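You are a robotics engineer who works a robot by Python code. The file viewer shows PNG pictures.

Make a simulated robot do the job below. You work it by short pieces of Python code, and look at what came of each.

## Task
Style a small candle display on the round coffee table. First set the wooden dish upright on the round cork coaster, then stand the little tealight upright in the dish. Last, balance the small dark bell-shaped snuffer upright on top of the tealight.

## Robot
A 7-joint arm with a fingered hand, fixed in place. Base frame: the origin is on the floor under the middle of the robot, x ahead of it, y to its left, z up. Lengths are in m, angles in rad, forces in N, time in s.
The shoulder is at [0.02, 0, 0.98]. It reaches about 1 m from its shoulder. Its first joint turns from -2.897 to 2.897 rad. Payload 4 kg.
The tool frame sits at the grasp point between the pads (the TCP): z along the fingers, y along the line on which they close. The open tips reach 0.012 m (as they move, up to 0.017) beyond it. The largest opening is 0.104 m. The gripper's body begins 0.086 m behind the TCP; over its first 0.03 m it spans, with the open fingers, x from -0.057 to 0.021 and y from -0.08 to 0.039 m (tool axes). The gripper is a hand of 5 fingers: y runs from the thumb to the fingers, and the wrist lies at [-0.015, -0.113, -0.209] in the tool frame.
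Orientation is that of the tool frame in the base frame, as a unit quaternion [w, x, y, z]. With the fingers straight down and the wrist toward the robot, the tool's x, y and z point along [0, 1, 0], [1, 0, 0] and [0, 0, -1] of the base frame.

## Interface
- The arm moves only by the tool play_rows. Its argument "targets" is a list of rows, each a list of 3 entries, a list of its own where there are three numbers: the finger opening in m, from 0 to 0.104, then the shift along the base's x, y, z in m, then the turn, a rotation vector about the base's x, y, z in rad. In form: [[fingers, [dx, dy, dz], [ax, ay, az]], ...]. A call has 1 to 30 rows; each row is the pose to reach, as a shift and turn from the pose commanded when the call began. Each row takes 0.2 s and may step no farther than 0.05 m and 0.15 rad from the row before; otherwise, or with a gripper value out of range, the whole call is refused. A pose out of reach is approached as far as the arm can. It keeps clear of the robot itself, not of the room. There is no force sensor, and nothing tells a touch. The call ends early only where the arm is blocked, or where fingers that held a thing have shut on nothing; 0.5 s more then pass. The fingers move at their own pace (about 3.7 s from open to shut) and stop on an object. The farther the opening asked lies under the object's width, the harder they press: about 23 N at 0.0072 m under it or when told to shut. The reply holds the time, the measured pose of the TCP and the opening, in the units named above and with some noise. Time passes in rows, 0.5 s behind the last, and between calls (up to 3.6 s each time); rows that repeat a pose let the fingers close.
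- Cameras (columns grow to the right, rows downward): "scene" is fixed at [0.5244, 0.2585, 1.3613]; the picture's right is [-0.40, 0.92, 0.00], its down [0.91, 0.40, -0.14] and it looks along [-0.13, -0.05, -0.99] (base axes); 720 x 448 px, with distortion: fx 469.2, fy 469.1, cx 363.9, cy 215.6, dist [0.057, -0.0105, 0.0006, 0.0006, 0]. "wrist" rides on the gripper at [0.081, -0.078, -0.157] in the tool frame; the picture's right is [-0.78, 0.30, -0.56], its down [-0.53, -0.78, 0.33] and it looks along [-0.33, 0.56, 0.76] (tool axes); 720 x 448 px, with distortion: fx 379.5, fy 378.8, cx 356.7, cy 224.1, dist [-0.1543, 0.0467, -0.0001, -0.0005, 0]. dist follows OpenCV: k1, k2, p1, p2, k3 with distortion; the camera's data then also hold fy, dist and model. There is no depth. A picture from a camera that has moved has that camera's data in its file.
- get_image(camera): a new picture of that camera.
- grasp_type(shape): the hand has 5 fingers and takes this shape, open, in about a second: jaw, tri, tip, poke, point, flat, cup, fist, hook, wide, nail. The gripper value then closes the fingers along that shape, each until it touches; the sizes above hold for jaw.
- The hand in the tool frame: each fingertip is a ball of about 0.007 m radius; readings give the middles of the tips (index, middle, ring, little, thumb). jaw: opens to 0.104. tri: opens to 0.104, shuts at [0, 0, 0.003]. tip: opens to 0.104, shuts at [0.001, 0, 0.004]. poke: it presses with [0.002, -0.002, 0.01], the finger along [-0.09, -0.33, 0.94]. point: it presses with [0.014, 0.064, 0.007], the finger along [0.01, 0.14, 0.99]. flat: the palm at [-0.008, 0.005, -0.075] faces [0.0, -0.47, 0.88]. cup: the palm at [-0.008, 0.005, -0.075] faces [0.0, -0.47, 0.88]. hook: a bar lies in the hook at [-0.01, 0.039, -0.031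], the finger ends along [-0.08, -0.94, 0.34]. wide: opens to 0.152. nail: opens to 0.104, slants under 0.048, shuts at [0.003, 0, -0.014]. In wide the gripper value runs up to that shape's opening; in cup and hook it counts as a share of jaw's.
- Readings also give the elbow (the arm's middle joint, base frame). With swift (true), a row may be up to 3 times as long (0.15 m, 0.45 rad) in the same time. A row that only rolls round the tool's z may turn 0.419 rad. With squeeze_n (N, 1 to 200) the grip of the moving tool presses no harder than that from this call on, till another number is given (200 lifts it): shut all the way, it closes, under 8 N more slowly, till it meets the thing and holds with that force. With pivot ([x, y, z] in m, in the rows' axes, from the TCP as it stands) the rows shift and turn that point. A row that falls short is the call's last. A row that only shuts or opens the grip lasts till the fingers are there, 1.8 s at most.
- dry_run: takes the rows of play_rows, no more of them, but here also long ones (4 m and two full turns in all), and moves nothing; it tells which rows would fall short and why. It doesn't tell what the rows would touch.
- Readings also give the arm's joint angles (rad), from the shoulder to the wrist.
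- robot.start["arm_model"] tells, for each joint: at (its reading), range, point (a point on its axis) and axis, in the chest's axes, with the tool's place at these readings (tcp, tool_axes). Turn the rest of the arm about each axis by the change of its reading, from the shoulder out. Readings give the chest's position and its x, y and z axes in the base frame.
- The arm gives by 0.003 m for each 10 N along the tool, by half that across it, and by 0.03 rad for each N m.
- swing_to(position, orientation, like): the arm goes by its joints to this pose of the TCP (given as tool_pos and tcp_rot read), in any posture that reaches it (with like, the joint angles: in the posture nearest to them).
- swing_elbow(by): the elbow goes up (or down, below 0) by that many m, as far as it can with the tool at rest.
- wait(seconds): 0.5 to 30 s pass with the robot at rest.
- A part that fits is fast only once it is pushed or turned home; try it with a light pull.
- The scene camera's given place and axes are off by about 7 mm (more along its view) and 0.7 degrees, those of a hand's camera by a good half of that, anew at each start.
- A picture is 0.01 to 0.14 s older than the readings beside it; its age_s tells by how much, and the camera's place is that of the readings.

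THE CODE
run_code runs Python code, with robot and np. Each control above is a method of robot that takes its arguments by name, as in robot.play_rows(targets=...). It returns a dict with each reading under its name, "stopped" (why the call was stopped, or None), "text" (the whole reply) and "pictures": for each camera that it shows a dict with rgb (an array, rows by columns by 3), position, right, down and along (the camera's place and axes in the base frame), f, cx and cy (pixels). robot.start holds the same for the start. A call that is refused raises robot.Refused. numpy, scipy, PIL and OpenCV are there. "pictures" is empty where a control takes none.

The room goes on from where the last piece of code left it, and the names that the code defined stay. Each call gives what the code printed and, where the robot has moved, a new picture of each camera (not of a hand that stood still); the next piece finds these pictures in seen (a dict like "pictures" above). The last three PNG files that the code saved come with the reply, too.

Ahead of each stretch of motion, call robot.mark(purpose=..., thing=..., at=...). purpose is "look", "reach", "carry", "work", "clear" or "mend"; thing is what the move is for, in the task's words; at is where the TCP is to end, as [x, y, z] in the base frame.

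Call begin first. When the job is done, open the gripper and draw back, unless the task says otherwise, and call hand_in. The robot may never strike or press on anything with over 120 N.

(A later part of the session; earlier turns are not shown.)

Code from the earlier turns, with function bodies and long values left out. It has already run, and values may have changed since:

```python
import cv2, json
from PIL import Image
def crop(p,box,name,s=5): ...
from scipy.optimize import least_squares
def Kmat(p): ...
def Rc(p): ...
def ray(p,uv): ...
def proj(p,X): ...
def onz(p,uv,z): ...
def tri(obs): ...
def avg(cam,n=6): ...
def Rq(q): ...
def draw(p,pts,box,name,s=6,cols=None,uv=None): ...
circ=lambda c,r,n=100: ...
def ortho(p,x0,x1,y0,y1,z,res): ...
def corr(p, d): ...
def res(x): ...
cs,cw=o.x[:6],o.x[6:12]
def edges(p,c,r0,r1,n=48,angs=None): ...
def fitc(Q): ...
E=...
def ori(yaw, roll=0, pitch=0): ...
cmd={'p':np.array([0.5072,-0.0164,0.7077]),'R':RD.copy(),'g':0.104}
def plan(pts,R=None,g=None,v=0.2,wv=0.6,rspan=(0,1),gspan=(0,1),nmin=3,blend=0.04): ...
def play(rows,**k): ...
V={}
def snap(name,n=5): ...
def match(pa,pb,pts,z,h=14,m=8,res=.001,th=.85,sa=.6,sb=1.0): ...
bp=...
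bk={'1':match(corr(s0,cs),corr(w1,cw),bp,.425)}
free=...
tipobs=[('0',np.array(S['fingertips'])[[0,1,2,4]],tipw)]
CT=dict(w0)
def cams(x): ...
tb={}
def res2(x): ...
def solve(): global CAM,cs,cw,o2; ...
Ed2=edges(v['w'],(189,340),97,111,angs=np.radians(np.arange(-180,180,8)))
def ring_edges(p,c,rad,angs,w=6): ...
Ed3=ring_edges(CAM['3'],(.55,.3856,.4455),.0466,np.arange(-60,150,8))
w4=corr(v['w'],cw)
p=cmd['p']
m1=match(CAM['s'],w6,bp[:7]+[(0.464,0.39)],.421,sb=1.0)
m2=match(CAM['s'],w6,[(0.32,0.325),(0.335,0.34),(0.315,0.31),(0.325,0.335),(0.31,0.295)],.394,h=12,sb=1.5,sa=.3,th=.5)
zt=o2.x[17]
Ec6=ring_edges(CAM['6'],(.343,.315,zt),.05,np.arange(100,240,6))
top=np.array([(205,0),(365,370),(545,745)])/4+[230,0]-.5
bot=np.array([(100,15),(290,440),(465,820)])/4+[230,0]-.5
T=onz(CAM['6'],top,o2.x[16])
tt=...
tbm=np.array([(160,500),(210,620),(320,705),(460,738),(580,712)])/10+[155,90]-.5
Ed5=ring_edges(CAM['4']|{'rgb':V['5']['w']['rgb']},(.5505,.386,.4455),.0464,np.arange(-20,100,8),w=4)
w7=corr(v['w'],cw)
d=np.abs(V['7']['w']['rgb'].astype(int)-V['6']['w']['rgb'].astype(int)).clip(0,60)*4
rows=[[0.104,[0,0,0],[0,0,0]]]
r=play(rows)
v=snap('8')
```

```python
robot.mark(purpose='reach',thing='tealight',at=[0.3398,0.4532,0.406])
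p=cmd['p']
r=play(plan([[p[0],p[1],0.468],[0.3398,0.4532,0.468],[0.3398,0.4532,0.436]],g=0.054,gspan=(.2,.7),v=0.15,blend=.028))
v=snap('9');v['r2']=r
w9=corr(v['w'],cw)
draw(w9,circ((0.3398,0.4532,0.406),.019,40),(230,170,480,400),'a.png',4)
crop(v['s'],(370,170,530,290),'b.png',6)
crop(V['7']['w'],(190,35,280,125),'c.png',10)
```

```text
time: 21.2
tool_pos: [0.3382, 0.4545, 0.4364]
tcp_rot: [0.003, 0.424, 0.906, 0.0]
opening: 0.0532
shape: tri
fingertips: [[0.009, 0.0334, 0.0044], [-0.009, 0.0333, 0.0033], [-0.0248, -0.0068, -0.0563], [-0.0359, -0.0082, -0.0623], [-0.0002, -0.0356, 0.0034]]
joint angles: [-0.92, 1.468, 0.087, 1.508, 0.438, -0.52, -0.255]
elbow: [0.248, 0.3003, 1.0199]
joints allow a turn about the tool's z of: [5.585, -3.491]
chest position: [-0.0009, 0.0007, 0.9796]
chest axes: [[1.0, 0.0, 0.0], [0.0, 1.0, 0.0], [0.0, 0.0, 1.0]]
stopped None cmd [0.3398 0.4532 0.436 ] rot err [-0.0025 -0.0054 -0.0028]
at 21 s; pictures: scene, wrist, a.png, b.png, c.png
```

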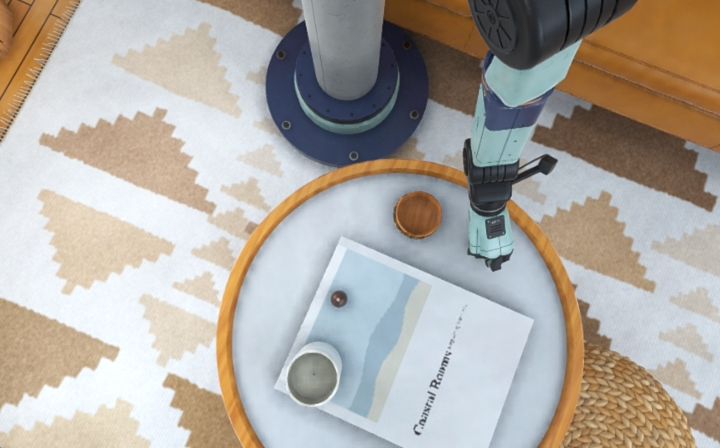

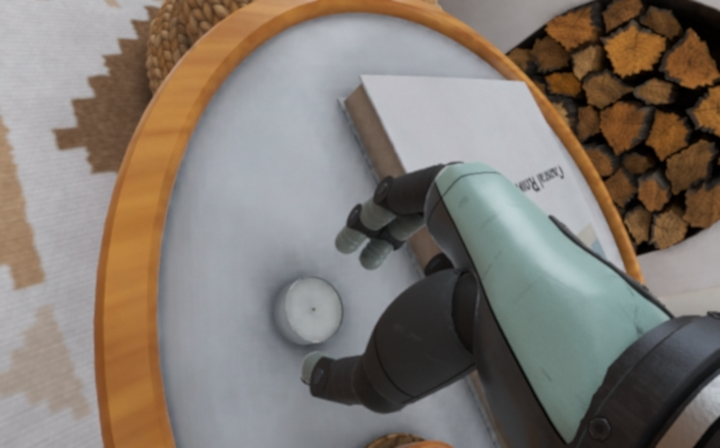

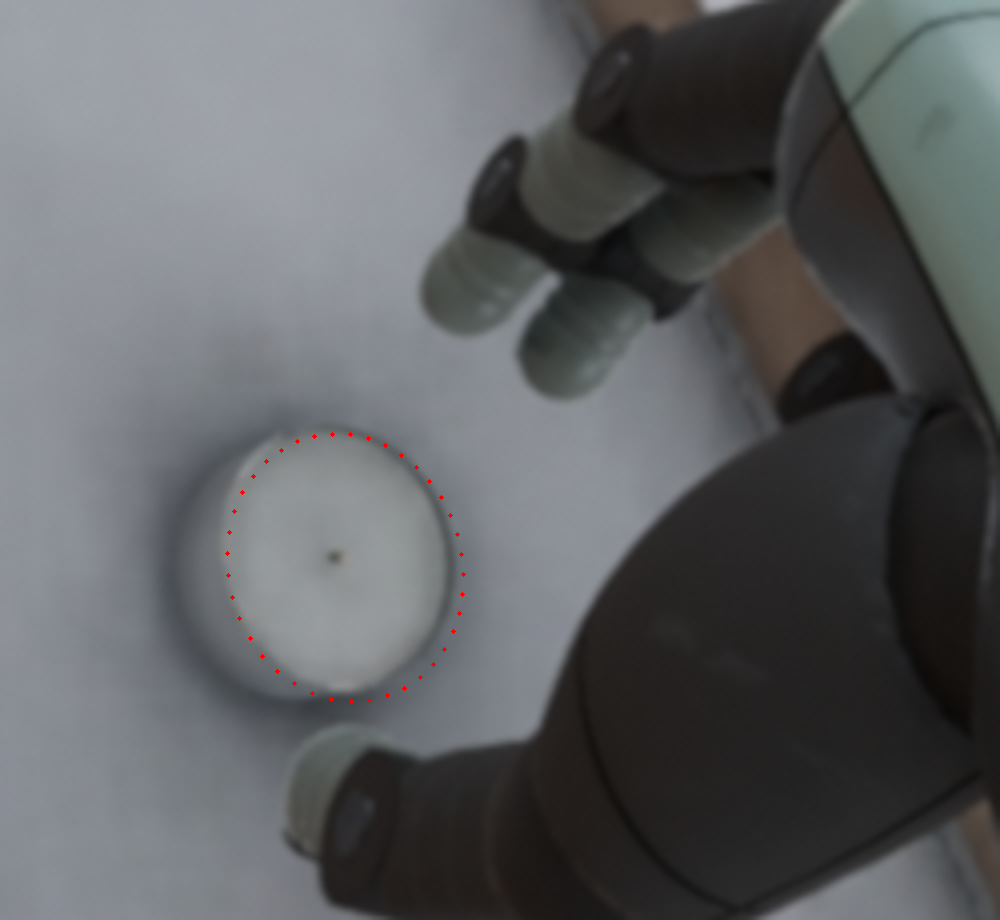

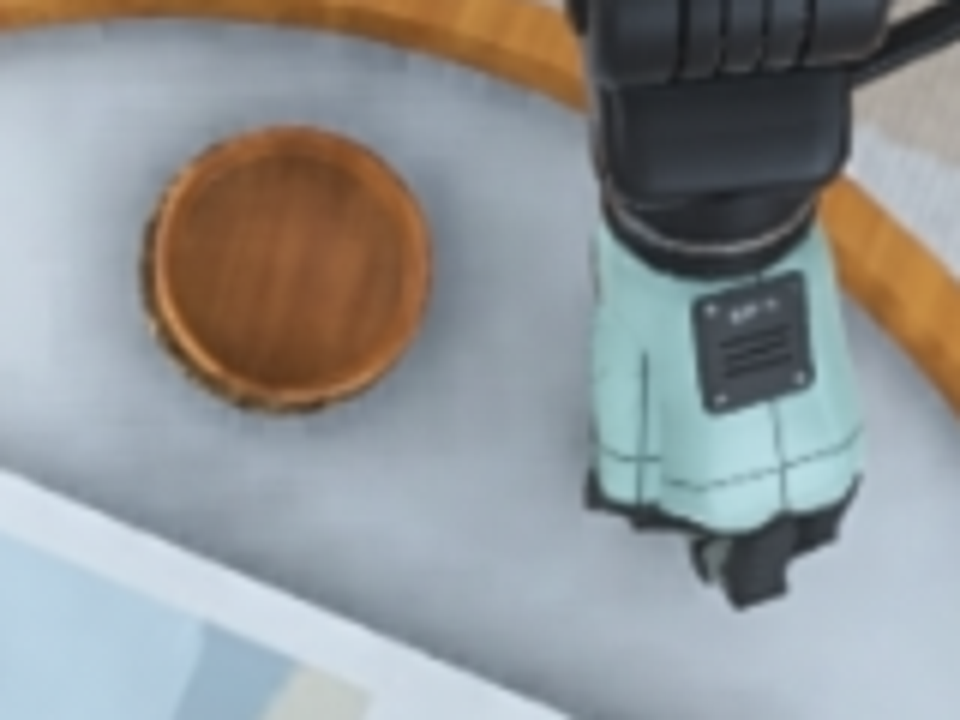

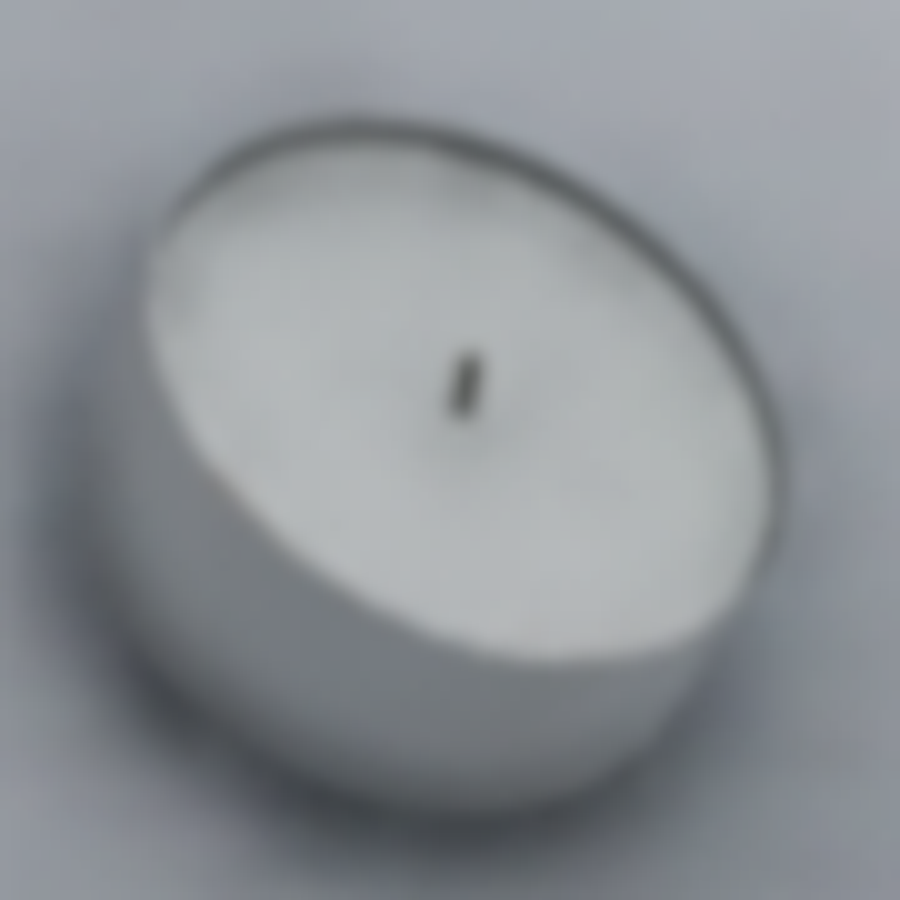

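```python
bk['7']=match(CAM['s'],w7,bp[2:7]+[(0.464,0.39)],.4217,sb=1.0,sa=1.2)
free[-1]={'s':(380+710/7-.5,175+463/7-.5),'6':(155+47.1-.5,90+40.1-.5),'7':(190+46.7-.5,35+38.5-.5),'9':(230+336/4-.5,170+557/4-.5)}
tipobs.append(('9',np.array(V['9']['r2']['fingertips'])[[0,1]],np.array([(230+465/4-.5,170+290/4-.5),(230+562/4-.5,170+355/4-.5)])))
names=['0','1','2','3','4','6','7','9'];solve()
print('book',o2.x[16],'coaster',o2.x[17])
print(proj(corr(CT,cw),tipobs[-1][1])-tipobs[-1][2])
tt7=np.array([(350,118),(500,150),(650,235),(750,350),(790,490),(700,640),(560,663),(400,625),(260,525),(165,400),(143,280),(230,148)])/10+[190,35]-.5
tb7=np.array([(85,500),(130,620),(250,740),(450,812),(600,775)])/10+[190,35]-.5
tt9=np.array([(330,428),(410,460),(456,560),(430,650),(340,692),(260,645),(221,545),(245,465)])/4+[230,170]-.5
tb9=np.array([(178,560),(195,630),(240,680),(290,697),(195,495)])/4+[230,170]-.5
def rf(x):
    r=[]
    for n,e,z in(('6',tt,x[3]),('7',tt7,x[3]),('9',tt9,x[3]),('6',tbm,x[4]),('7',tb7,x[4]),('9',tb9,x[4])):
        Q=onz(CAM[n],e,z);r.append(np.hypot(*(Q[:,:2]-x[:2]).T)-x[2])
    return np.concatenate(r)
t_=least_squares(rf,[.34,.453,.019,.406,.39]);print('tealight',t_.x,np.std(t_.fun))
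# dish floor: far floor edge in views 2, 3, 4
f2=np.array([(520,218),(700,275),(810,420),(838,560),(800,720),(690,840),(520,895),(380,245)])/4+[60,200]-.5
i2=np.array([(176,560),(195,440),(195,690),(250,790),(260,335)])/4+[60,200]-.5
f4=np.array([(420,238),(540,265),(640,355),(700,470),(330,258)])/4+[220,170]-.5
i4=np.array([(206,480),(225,620),(290,740),(380,825),(225,350)])/4+[220,170]-.5
o4=np.array([(450,150),(600,195),(720,310),(780,430),(300,195),(215,290),(163,480),(185,630),(250,760)])/4+[220,170]-.5
def rf(x):
    zr,ro,zf,rfl,ri=x[4:];r=[]
    for n,e,z,rad,c in(('2',Ed2,zr,ro,x[:2]),('2',f2,zf,rfl,x[:2]),('2',i2,zr,ri,x[:2]),('4',f4,zf,rfl,x[2:4]),('4',i4,zr,ri,x[2:4]),('4',o4,zr,ro,x[2:4]),('3',Ed3,zr,ro,x[2:4])):
        Q=onz(CAM[n],e,z);r.append(np.hypot(*(Q[:,:2]-c).T)-rad)
    return np.concatenate(r)
d_=least_squares(rf,[.58,.374,.55,.386,.445,.046,.43,.038,.04],loss='soft_l1',f_scale=.0005);print('dish',d_.x,np.std(d_.fun))
s9=corr(V['9']['s'],cs)
e=np.array([(295,124),(432,260),(295,398),(155,262),(195,165),(392,165),(392,358),(195,358)])/6+[370,170]-.5
print(fitc(onz(s9,e,.417)))
```

```text
(0.657, 0.472) 0.909 [0.0003 0.0022]
(0.627, 0.472) 0.934 [0.0002 0.0022]
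(0.597, 0.472) 0.974 [0.0004 0.0019]
(0.563, 0.472) 0.943 [0.0001 0.0019]
(0.537, 0.472) 0.98 [0.0004 0.0017]
(0.464, 0.39) 0.99 [0.0003 0.0014]
[-0.0036 -0.0029  0.0055  0.0066  0.0195 -0.0052  0.0044 -0.0018  0.
  0.0101  0.0045 -0.001   0.0092  0.0066  0.0544  0.2131  0.422   0.3939
  0.     -0.0004  0.0012  0.0013 -0.0001 -0.0002  0.0003 -0.0005 -0.0006
  0.0012  0.0008  0.0003 -0.0007 -0.0005 -0.0005  0.0008 -0.0011  0.0002
 -0.0007 -0.0001 -0.0002  0.     -0.001   0.      0.0002 -0.0006 -0.0001
  0.0008  0.0003  0.0002 -0.0001  0.0013  0.0001 -0.0015 -0.0005 -0.0012
 -0.      0.0006 -0.0001 -0.0012  0.0007  0.0008  0.0004  0.0002 -0.
 -0.0003  0.0005 -0.0001] 36.543067469258034
[0.0023 0.0027 0.0019 0.0029 0.0024 0.002  0.0005 0.0007 0.0013 0.0028
 0.002  0.002  0.0033 0.0038 0.0086 0.0014 0.0013 0.0017]
(array([0.7601, 0.1934, 0.4213]), [0.00018190093250354517, 0.0001819009325035864])
(array([0.6894, 0.252 , 0.5192]), [0.000481229659687485, 0.00044520482471421515, 0.00047564081146952606])
(array([0.561 , 0.2374, 0.4656]), [0.0004460044033907718, 0.0008182446081053405, 0.0003949187093561767])
(array([0.6907, 0.2523, 0.5071]), [0.00019015770422968234, 0.00019015770422957558])
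(array([0.3393, 0.4545, 0.4047]), [0.00022386255346208413, 9.284623327685531e-05, 0.00011051038121771984, 0.00013238120352066583])
book 0.4220358671438692 coaster 0.39391312185821115
[[-0.6807 -0.5099]
 [ 1.1316 -0.6139]]
tealight [0.3403 0.4546 0.0191 0.4049 0.39  ] 0.0003114888322024478
dish [0.5809 0.3745 0.5512 0.3861 0.4433 0.0475 0.4316 0.0401 0.0418] 0.0005703700972905447
(array([0.3406, 0.315 , 0.0468]), np.float64(0.00033552420230828777))
at 21 s; pictures: none, as the robot has not moved
```

```python
robot.mark(purpose='reach',thing='tealight',at=[0.3403,0.4542,0.4043])
rows=plan([[0.3403,0.4542,0.4043]],v=0.06)
r=play(rows)
v=snap('10');v['r2']=r
w10=corr(v['w'],cw)
draw(w10,circ((0.3403,0.4546,0.405),.019,40),(260,190,440,400),'a.png',5)
```

```text
time: 22.4
tool_pos: [0.3399, 0.454, 0.4046]
tcp_rot: [0.003, 0.424, 0.906, 0.0]
opening: 0.0542
shape: tri
fingertips: [[0.0092, 0.0343, 0.004], [-0.0091, 0.0343, 0.0036], [-0.0248, -0.0068, -0.0563], [-0.0359, -0.0082, -0.0623], [-0.0002, -0.0356, 0.0034]]
joint angles: [-0.92, 1.553, 0.087, 1.428, 0.428, -0.524, -0.25]
elbow: [0.2502, 0.3023, 0.9846]
joints allow a turn about the tool's z of: [2.793, -2.793]
chest position: [-0.0009, 0.0007, 0.9796]
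chest axes: [[1.0, 0.0, 0.0], [0.0, 1.0, 0.0], [0.0, 0.0, 1.0]]
stopped None cmd [0.3403 0.4542 0.4043] rot err [-0.0025 -0.0054 -0.0028]
at 22 s; pictures: scene, wrist, a.png
```

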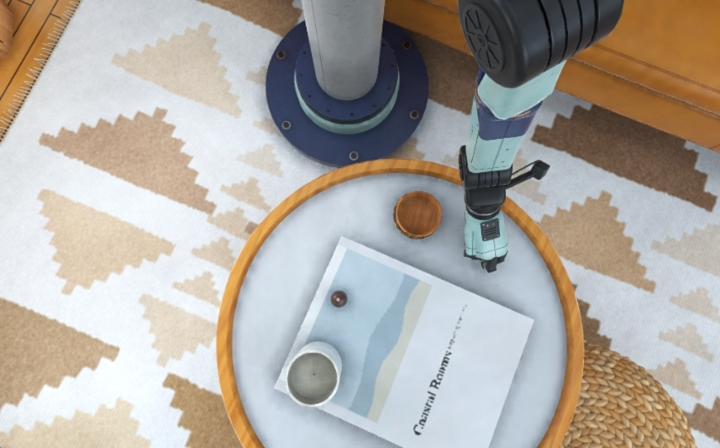

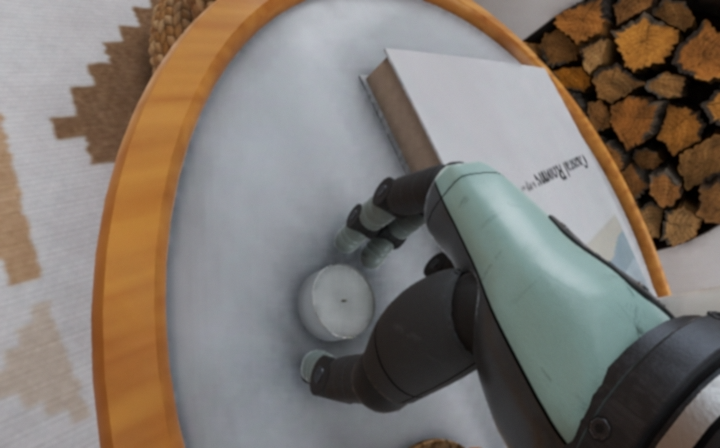

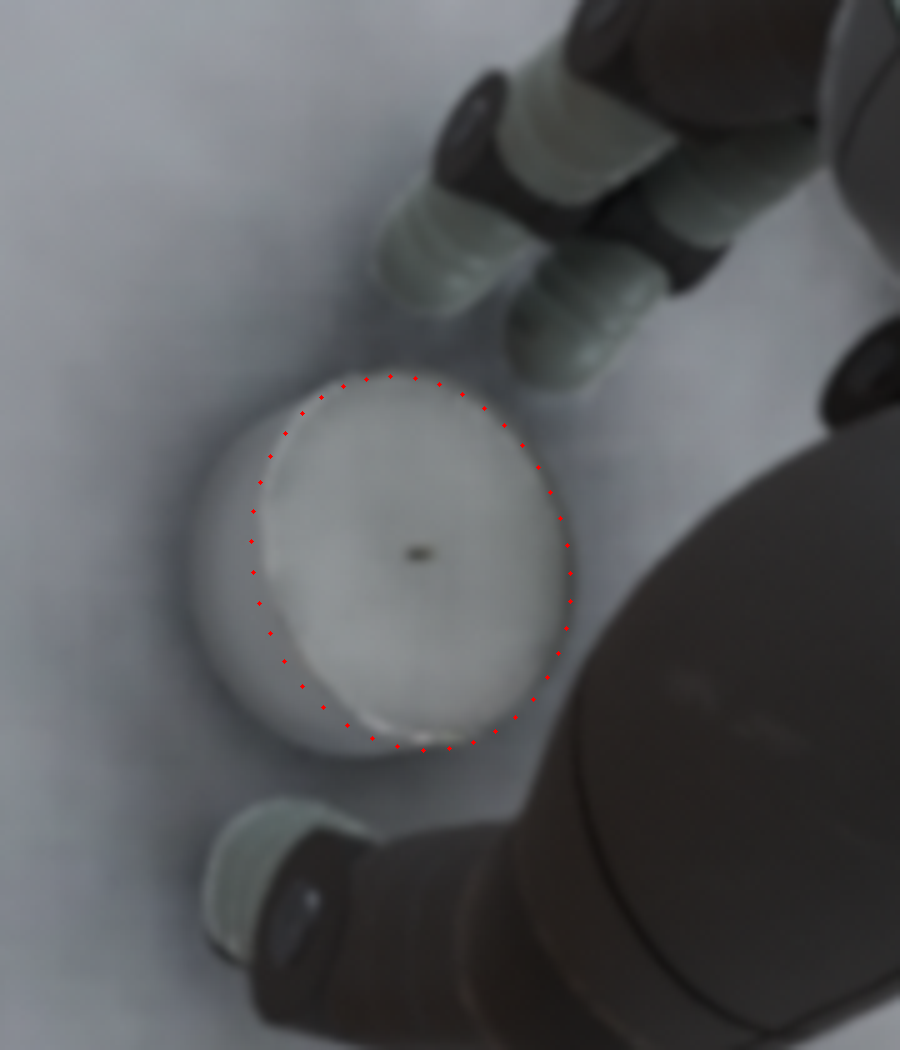

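```python
r=play([[0.028,[0,0,0],[0,0,0]]],squeeze_n=8)
v=snap('11');v['r2']=r
w11=corr(v['w'],cw)
draw(w11,circ((0.3403,0.4546,0.405),.019,40),(260,190,440,400),'a.png',5)
```

```text
time: 23.6
tool_pos: [0.3398, 0.4538, 0.4045]
tcp_rot: [0.003, 0.424, 0.906, 0.001]
opening: 0.0317
shape: tri
fingertips: [[0.0087, 0.0236, 0.004], [-0.0086, 0.0229, 0.0041], [-0.0245, -0.0069, -0.0606], [-0.0364, -0.0078, -0.0657], [0.0003, -0.0236, 0.0032]]
joint angles: [-0.92, 1.553, 0.087, 1.428, 0.428, -0.524, -0.25]
elbow: [0.2502, 0.3023, 0.9846]
joints allow a turn about the tool's z of: [2.793, -2.793]
chest position: [-0.0009, 0.0007, 0.9796]
chest axes: [[1.0, 0.0, 0.0], [0.0, 1.0, 0.0], [0.0, 0.0, 1.0]]
stopped None cmd [0.3403 0.4542 0.4043] rot err [-0.0007 -0.0063 -0.0028]
at 24 s; pictures: scene, wrist, a.png
```

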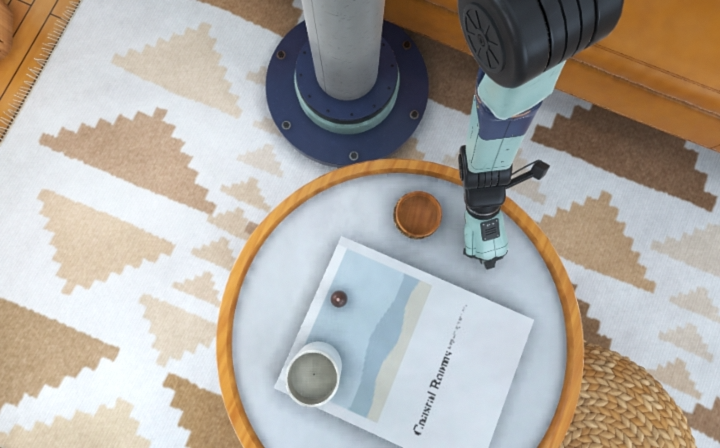

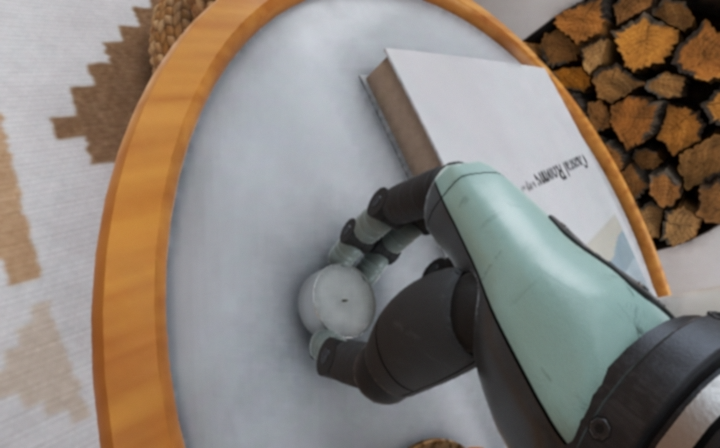

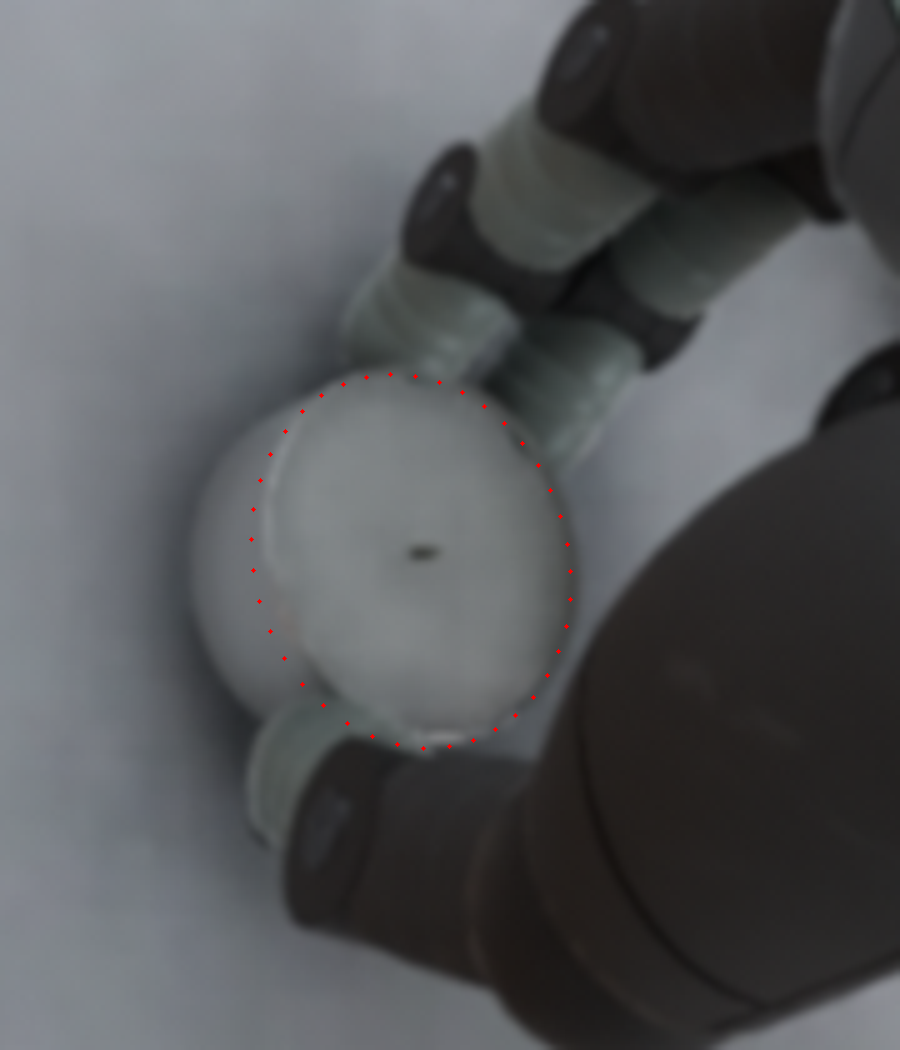

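```python
robot.mark(purpose='carry',thing='tealight',at=[0.3406,0.315,0.416])
p=cmd['p']
r=play(plan([[p[0],p[1],0.462],[0.3406,0.315,0.462],[0.3406,0.315,0.442]],v=0.15,blend=.028))
v=snap('12');v['r2']=r
w12=corr(v['w'],cw)
draw(w12,circ((0.3406,0.315,0.4165),.0468),(200,170,480,448),'a.png',4)
# wood grain of the dish's floor in three views, laid on the floor's height
ims=[ortho(CAM[n],c[0]-.05,c[0]+.05,c[1]-.05,c[1]+.05,.430,.00025)[0][:400,:400] for n,c in(('2',(.5809,.3745)),('3',(.5512,.3861)),('4',(.5512,.3861)))]
def enh(a):
    g=a.astype('f4').mean(2);return np.clip(128+ (cv2.GaussianBlur(g,(0,0),2)-cv2.GaussianBlur(g,(0,0),14))*30,0,255).astype('u1')
Image.fromarray(np.vstack([np.hstack(ims),np.hstack([np.dstack([enh(a)]*3) for a in ims])])).save('b.png')
```

```text
time: 26.3
tool_pos: [0.3405, 0.3159, 0.4418]
tcp_rot: [0.003, 0.424, 0.906, 0.0]
opening: 0.0318
shape: tri
fingertips: [[0.0092, 0.0224, 0.0033], [-0.0086, 0.0229, 0.0041], [-0.0255, -0.0043, -0.066], [-0.0368, -0.0055, -0.071], [0.0003, -0.0236, 0.0032]]
joint angles: [-0.661, 1.447, 0.093, 1.81, 0.089, -0.764, -0.14]
elbow: [0.3185, 0.2317, 1.0258]
joints allow a turn about the tool's z of: [5.76, -5.934]
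chest position: [-0.0009, 0.0007, 0.9796]
chest axes: [[1.0, 0.0, 0.0], [0.0, 1.0, 0.0], [0.0, 0.0, 1.0]]
stopped None cmd [0.3406 0.315  0.442 ] rot err [-0.0025 -0.0054 -0.0028]
at 26 s; pictures: scene, wrist, a.png, b.png
```

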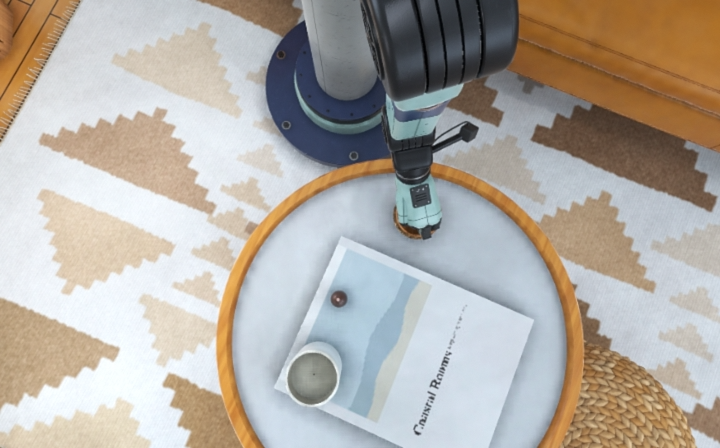

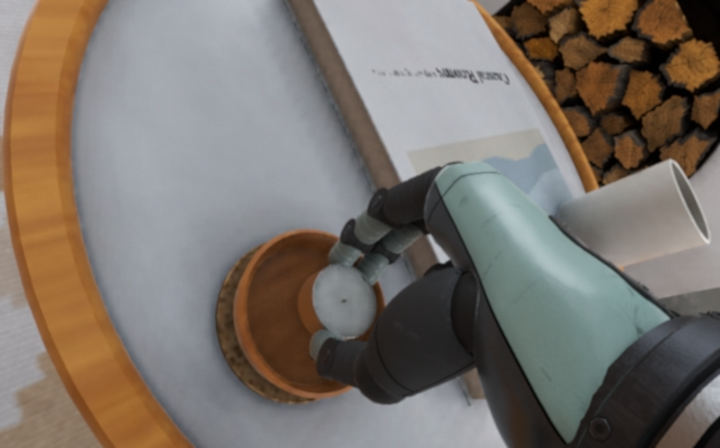

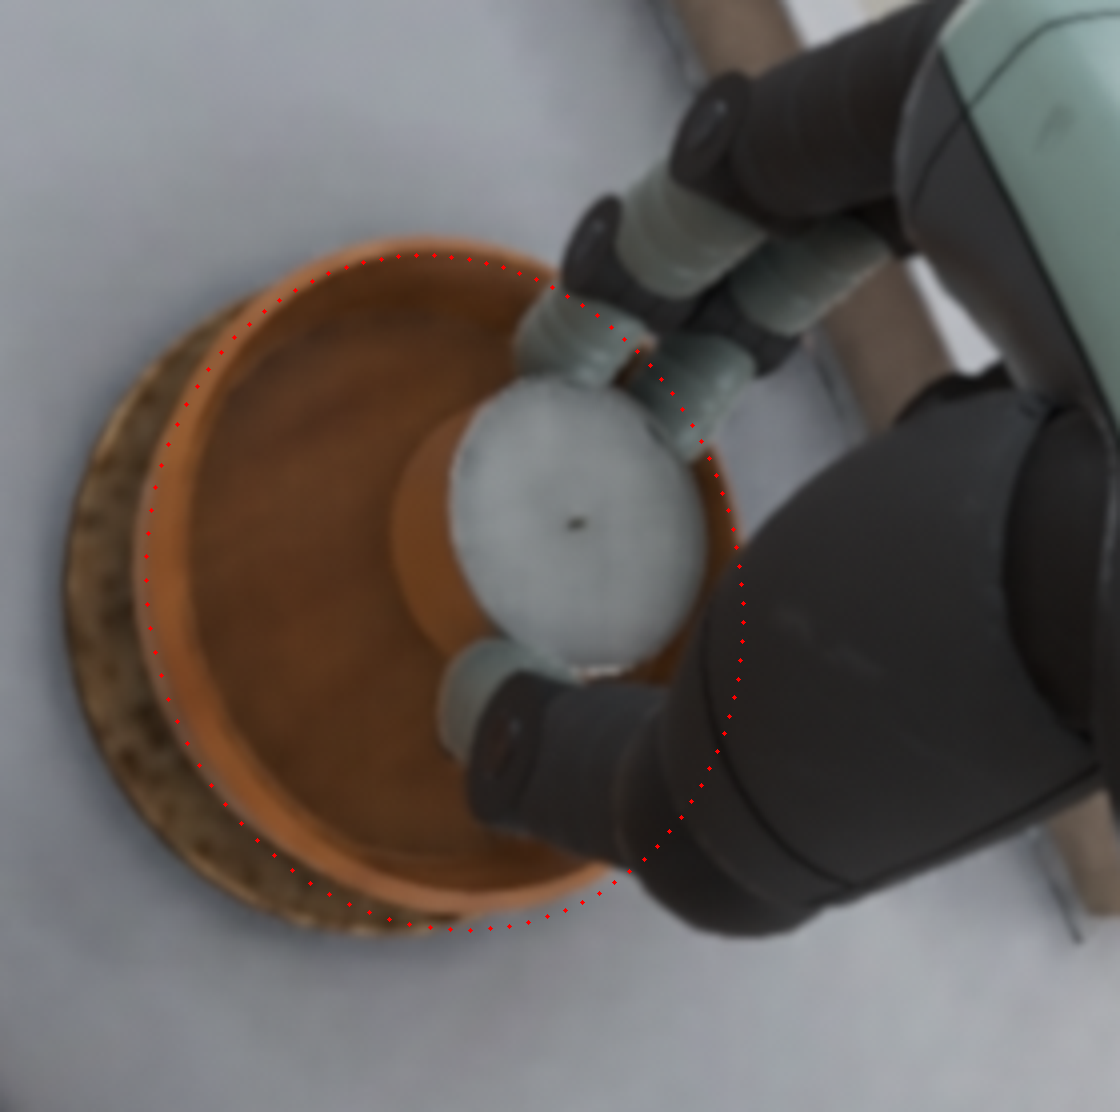

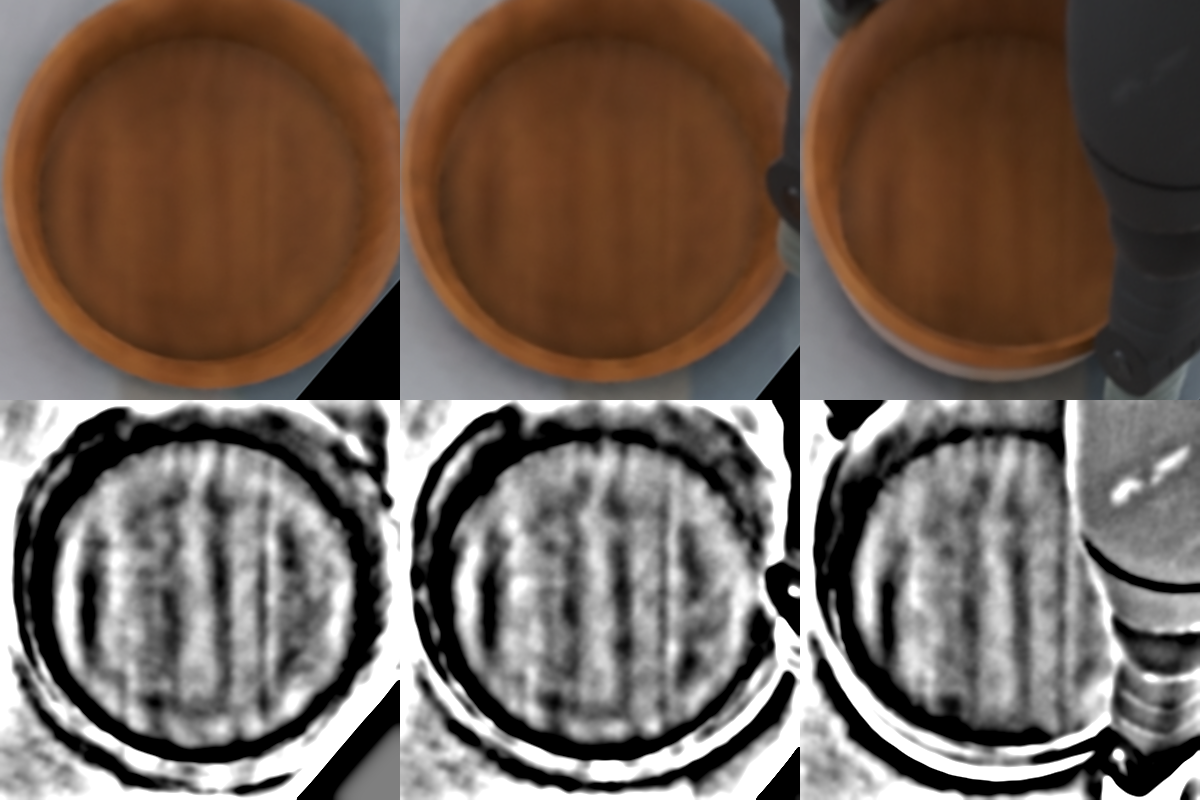

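```python
bk['12']=match(CAM['s'],w12,bp[2:7]+[(0.464,0.39)],.422,sb=1.0,sa=1.2)
names=['0','1','2','3','4','6','7','9','12'];solve()
o12=np.array([(420,236),(530,260),(300,265),(200,360),(148,500),(150,650),(220,795),(340,885),(470,912),(590,880),(735,520)])/4+[200,170]-.5
c12=np.array([(235,302),(130,392),(72,540),(90,735),(170,850),(280,918),(380,934)])/4+[200,170]-.5
for W in (w12,CAM['12']):
    for z in (.414,.416,.418): print(z,fitc(onz(W,o12,z)))
    print(fitc(onz(W,c12,.394)))
w8=corr(V['8']['w'],cw)
draw(w8,circ((0.3406,0.315,0.4155),.047),(200,170,480,448),'a.png',4)
```

```text
(0.657, 0.472) 0.917 [0.0017 0.0024]
(0.627, 0.472) 0.942 [0.0016 0.0023]
(0.597, 0.472) 0.974 [0.0015 0.0022]
(0.563, 0.472) 0.949 [0.0012 0.0023]
(0.537, 0.472) 0.987 [0.0014 0.0021]
(0.464, 0.39) 0.973 [0.0006 0.0032]
[-0.0035 -0.0025  0.0055  0.0071  0.0198 -0.0046  0.0045 -0.0019 -0.0001
  0.0097  0.0044 -0.0005  0.0094  0.0051  0.0519  0.2135  0.4223  0.3942
 -0.     -0.0004  0.0011  0.0011 -0.0003 -0.0003  0.0003 -0.0006 -0.0006
  0.0012  0.0007  0.0004 -0.0007 -0.0006 -0.0005  0.0009 -0.0011  0.0002
 -0.0007 -0.0002 -0.0002  0.0002 -0.0011  0.0001  0.0002 -0.0007 -0.0001
  0.0009  0.0003  0.0003 -0.0002  0.001   0.0001 -0.0013 -0.0004 -0.0011
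 -0.      0.0004 -0.0001 -0.0009  0.0006  0.0007  0.0004  0.0001  0.
 -0.0001  0.0005 -0.0001  0.0002  0.0011 -0.     -0.0012  0.0003 -0.0001] 39.88757017893991
[0.0022 0.0026 0.0019 0.0028 0.0023 0.002  0.0005 0.0007 0.0013 0.0026
 0.0019 0.0019 0.0033 0.0037 0.0085 0.0014 0.0013 0.0017]
(array([0.7599, 0.1935, 0.4214]), [0.00022009379800017593, 0.00022009379800006981])
(array([0.6892, 0.2522, 0.5193]), [0.000438720088079741, 0.000449660771996226, 0.0004623444376230383])
(array([0.5608, 0.2376, 0.4657]), [0.0004526779021300234, 0.0008265740583474962, 0.0004098207667579458])
(array([0.6905, 0.2524, 0.5072]), [0.00019738285133650868, 0.00019738285133649245])
(array([0.3393, 0.4548, 0.405 ]), [0.00017078933275324794, 9.421370492278181e-05, 9.935760125844907e-05, 9.705375775465225e-05])
0.414 (array([0.3428, 0.3172, 0.0479]), np.float64(0.0003433078114299311))
0.416 (array([0.3417, 0.3174, 0.0474]), np.float64(0.0003396111743376529))
0.418 (array([0.3405, 0.3175, 0.0469]), np.float64(0.00033591577090395834))
(array([0.3393, 0.3168, 0.0492]), np.float64(0.000311765553004765))
0.414 (array([0.3425, 0.3159, 0.0479]), np.float64(0.0003382708051252972))
0.416 (array([0.3413, 0.316 , 0.0473]), np.float64(0.00033462703527586073))
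0.418 (array([0.3401, 0.3161, 0.0468]), np.float64(0.0003309844676858994))
(array([0.3389, 0.3154, 0.0491]), np.float64(0.00030826409814721284))
at 26 s; pictures: a.png
```

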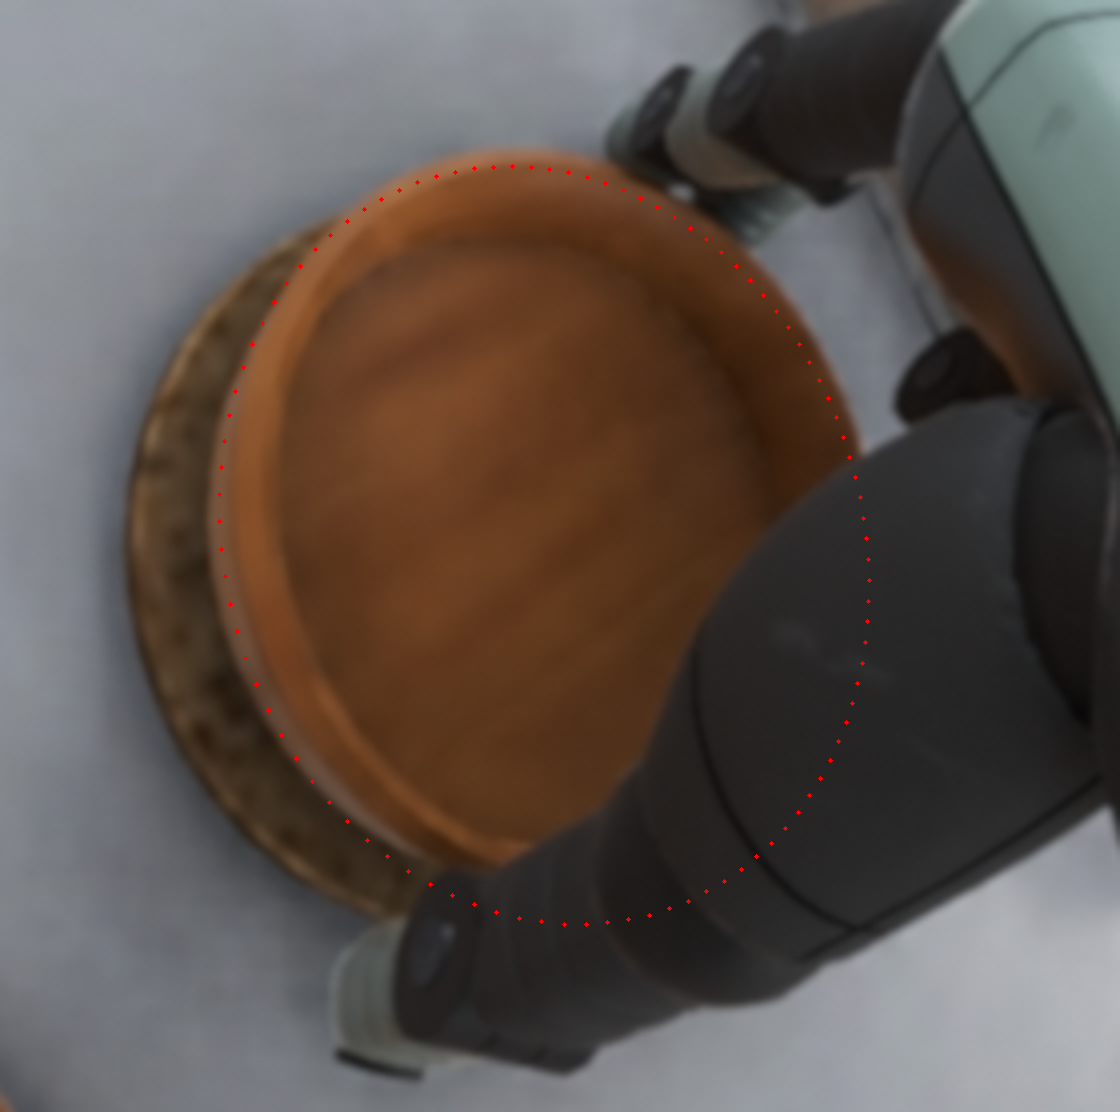

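```python
robot.mark(purpose='carry',thing='tealight',at=[0.3412,0.3166,0.4172])
r=play(plan([[0.3412,0.3166,0.4172]],v=0.04))
v=snap('13');v['r2']=r
w13=corr(v['w'],cw)
crop(v['w'],(200,170,480,448),'a.png',4)
ims=[np.array(Image.fromarray(V[n]['w']['rgb']).crop((285,245,395,365)).resize((550,600),Image.BICUBIC)) for n in('11','12','13')]
Image.fromarray(np.hstack(ims)).save('b.png')
def wick(p,c=(343.5,300.3),h=6):
    x,y=np.round(c).astype(int);g=p['rgb'][y-h:y+h+1,x-h:x+h+1].astype(float).mean(2);wt=np.clip(np.median(g)-g-12,0,None);Y,X=np.mgrid[y-h:y+h+1,x-h:x+h+1];return np.array([(wt*X).sum(),(wt*Y).sum()])/wt.sum()
for n in('10','11','12','13'):print(n,wick(V[n]['w']))
```

```text
time: 27.7
tool_pos: [0.3417, 0.3171, 0.4179]
tcp_rot: [0.003, 0.424, 0.906, 0.001]
opening: 0.033
shape: tri
fingertips: [[0.0092, 0.0224, 0.0033], [-0.0086, 0.0229, 0.0041], [-0.0255, -0.0043, -0.066], [-0.0368, -0.0055, -0.071], [0.0003, -0.0236, 0.0032]]
joint angles: [-0.665, 1.51, 0.091, 1.749, 0.087, -0.768, -0.14]
elbow: [0.3175, 0.2338, 1.0046]
joints allow a turn about the tool's z of: [5.76, -5.934]
chest position: [-0.0009, 0.0007, 0.9796]
chest axes: [[1.0, 0.0, 0.0], [0.0, 1.0, 0.0], [0.0, 0.0, 1.0]]
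stopped None cmd [0.3412 0.3166 0.4172] rot err [-0.0007 -0.0063 -0.0028]
10 [343.3761 300.4249]
11 [344.0353 300.2246]
12 [343.6558 300.6006]
13 [343.9891 301.2514]
at 28 s; pictures: scene, wrist, a.png, b.png
```

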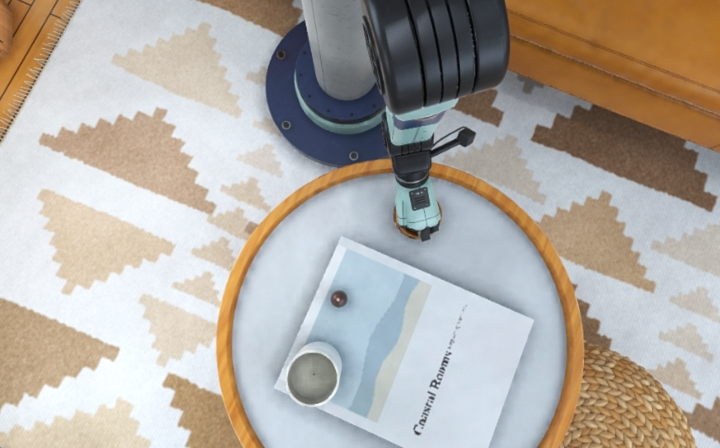

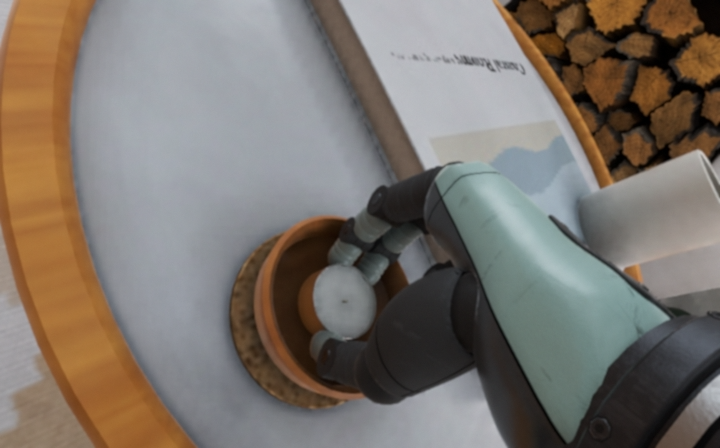

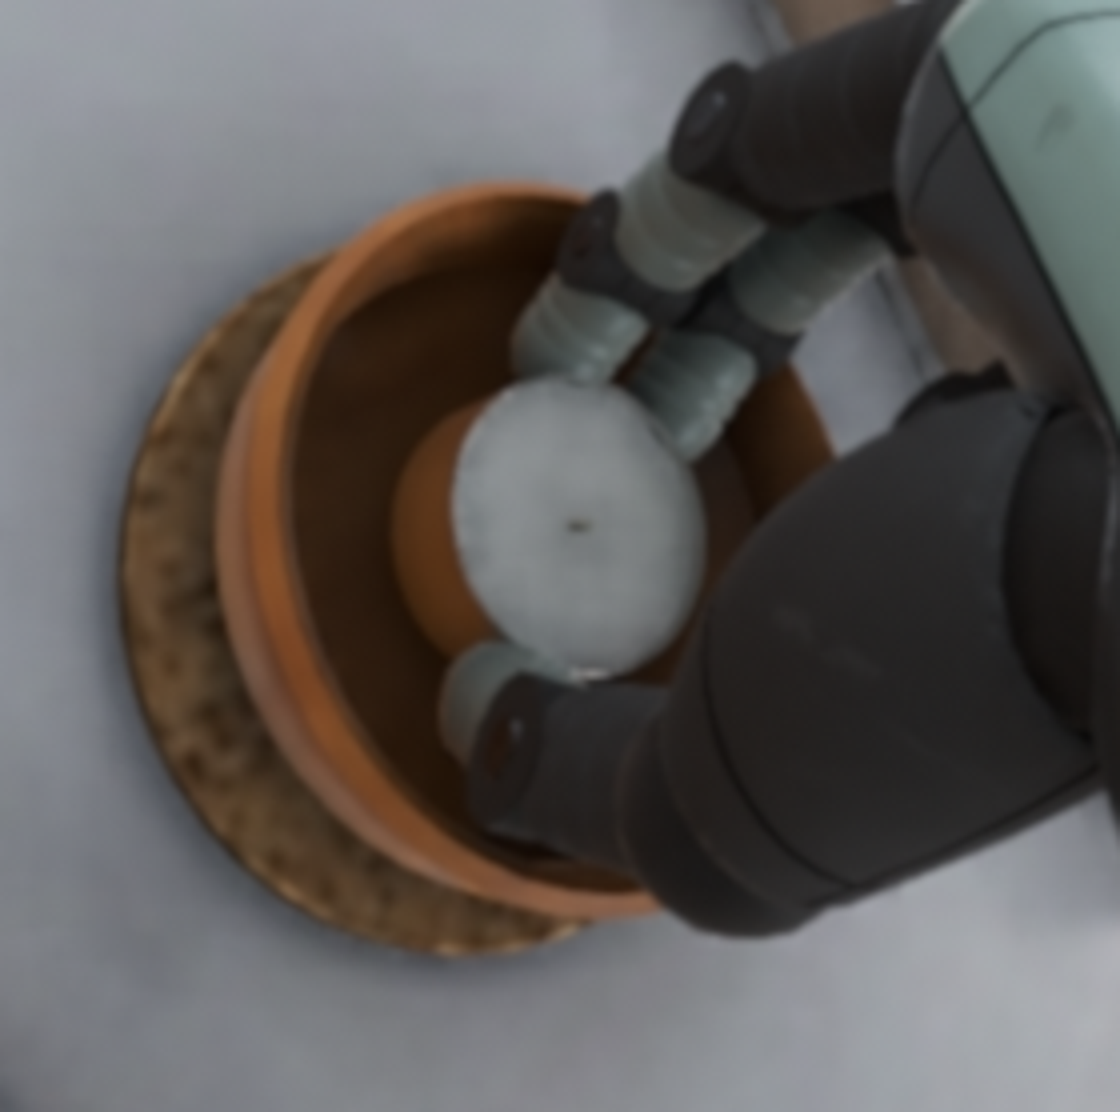

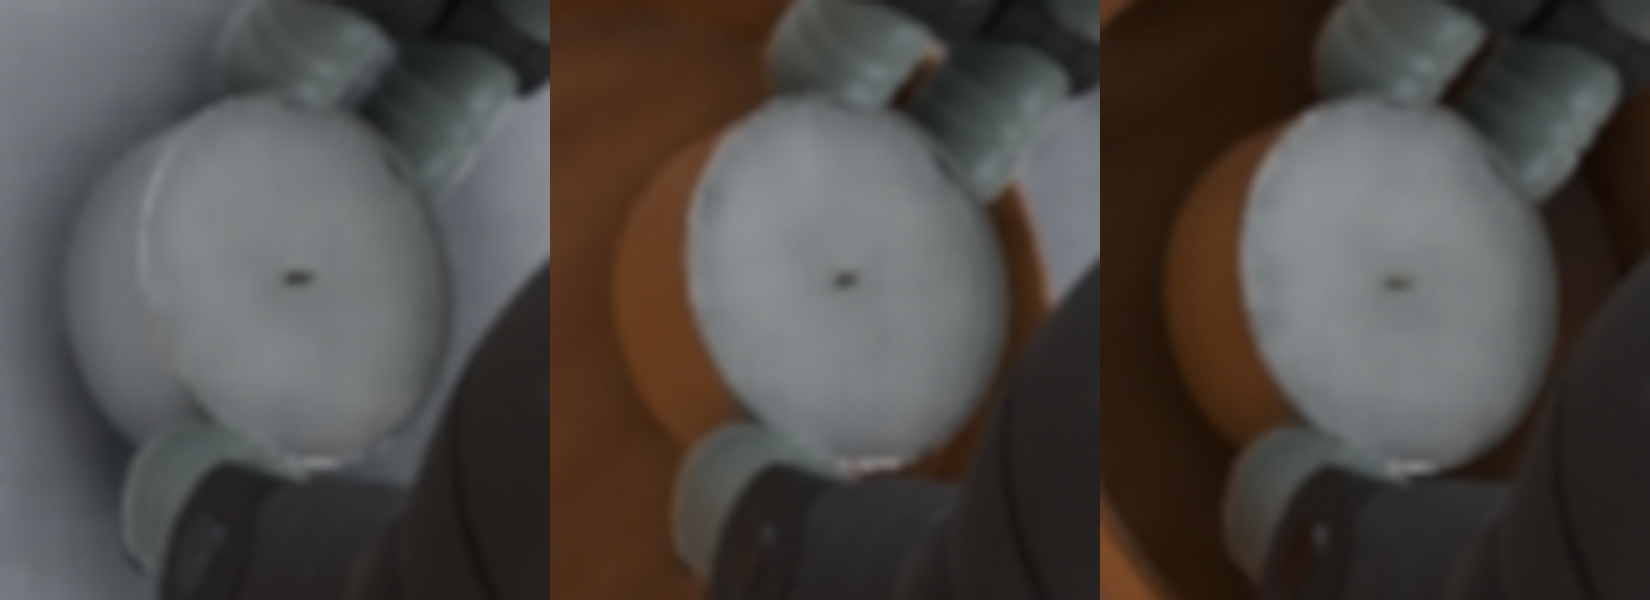

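```python
robot.mark(purpose='clear',thing='tealight',at=[0.3412,0.3166,0.46])
r=play([[0.042,[0,0,0],[0,0,0]]])
v=snap('14');v['r2']=r
print(wick(v['w']))
crop(v['w'],(200,170,480,448),'a.png',3)
sn=np.array([0.5605,0.2378]);print(fitc(onz(CAM['s'],E['snuf'],.43)))
def rings(p,c,prof,box,s):
    im=np.array(Image.fromarray(p['rgb']).crop(box).resize(((box[2]-box[0])*s,(box[3]-box[1])*s),Image.BICUBIC))
    im=(255*(im/255.)**.7).astype('u1')
    for rad,z in prof:
        for u in proj(p,circ((c[0],c[1],z),rad,40)):
            cv2.circle(im,(int((u[0]+.5-box[0])*s),int((u[1]+.5-box[1])*s)),1,(0,255,0),-1)
    return im
prof=[(0,z) for z in np.arange(.422,.475,.005)]
Image.fromarray(np.hstack([rings(CAM['0'],sn,prof,(0,150,56,206),14),rings(CAM['1'],sn,prof,(184,392,240,448),14)])).save('b.png')
```

```text
time: 28.9
tool_pos: [0.3419, 0.3172, 0.418]
tcp_rot: [0.003, 0.424, 0.906, 0.001]
opening: 0.0402
shape: tri
fingertips: [[0.0087, 0.0268, 0.0045], [-0.0088, 0.0277, 0.0033], [-0.0255, -0.0043, -0.066], [-0.0368, -0.0055, -0.071], [0.0004, -0.0282, 0.0029]]
joint angles: [-0.665, 1.51, 0.091, 1.749, 0.087, -0.77, -0.14]
elbow: [0.3175, 0.2338, 1.0046]
joints allow a turn about the tool's z of: [5.76, -5.934]
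chest position: [-0.0009, 0.0007, 0.9796]
chest axes: [[1.0, 0.0, 0.0], [0.0, 1.0, 0.0], [0.0, 0.0, 1.0]]
stopped None cmd [0.3412 0.3166 0.4172] rot err [-0.0007 -0.0063 -0.0028]
[342.0293 299.2413]
(array([0.561 , 0.2375, 0.016 ]), np.float64(0.00017374557170081597))
at 29 s; pictures: scene, wrist, a.png, b.png
```

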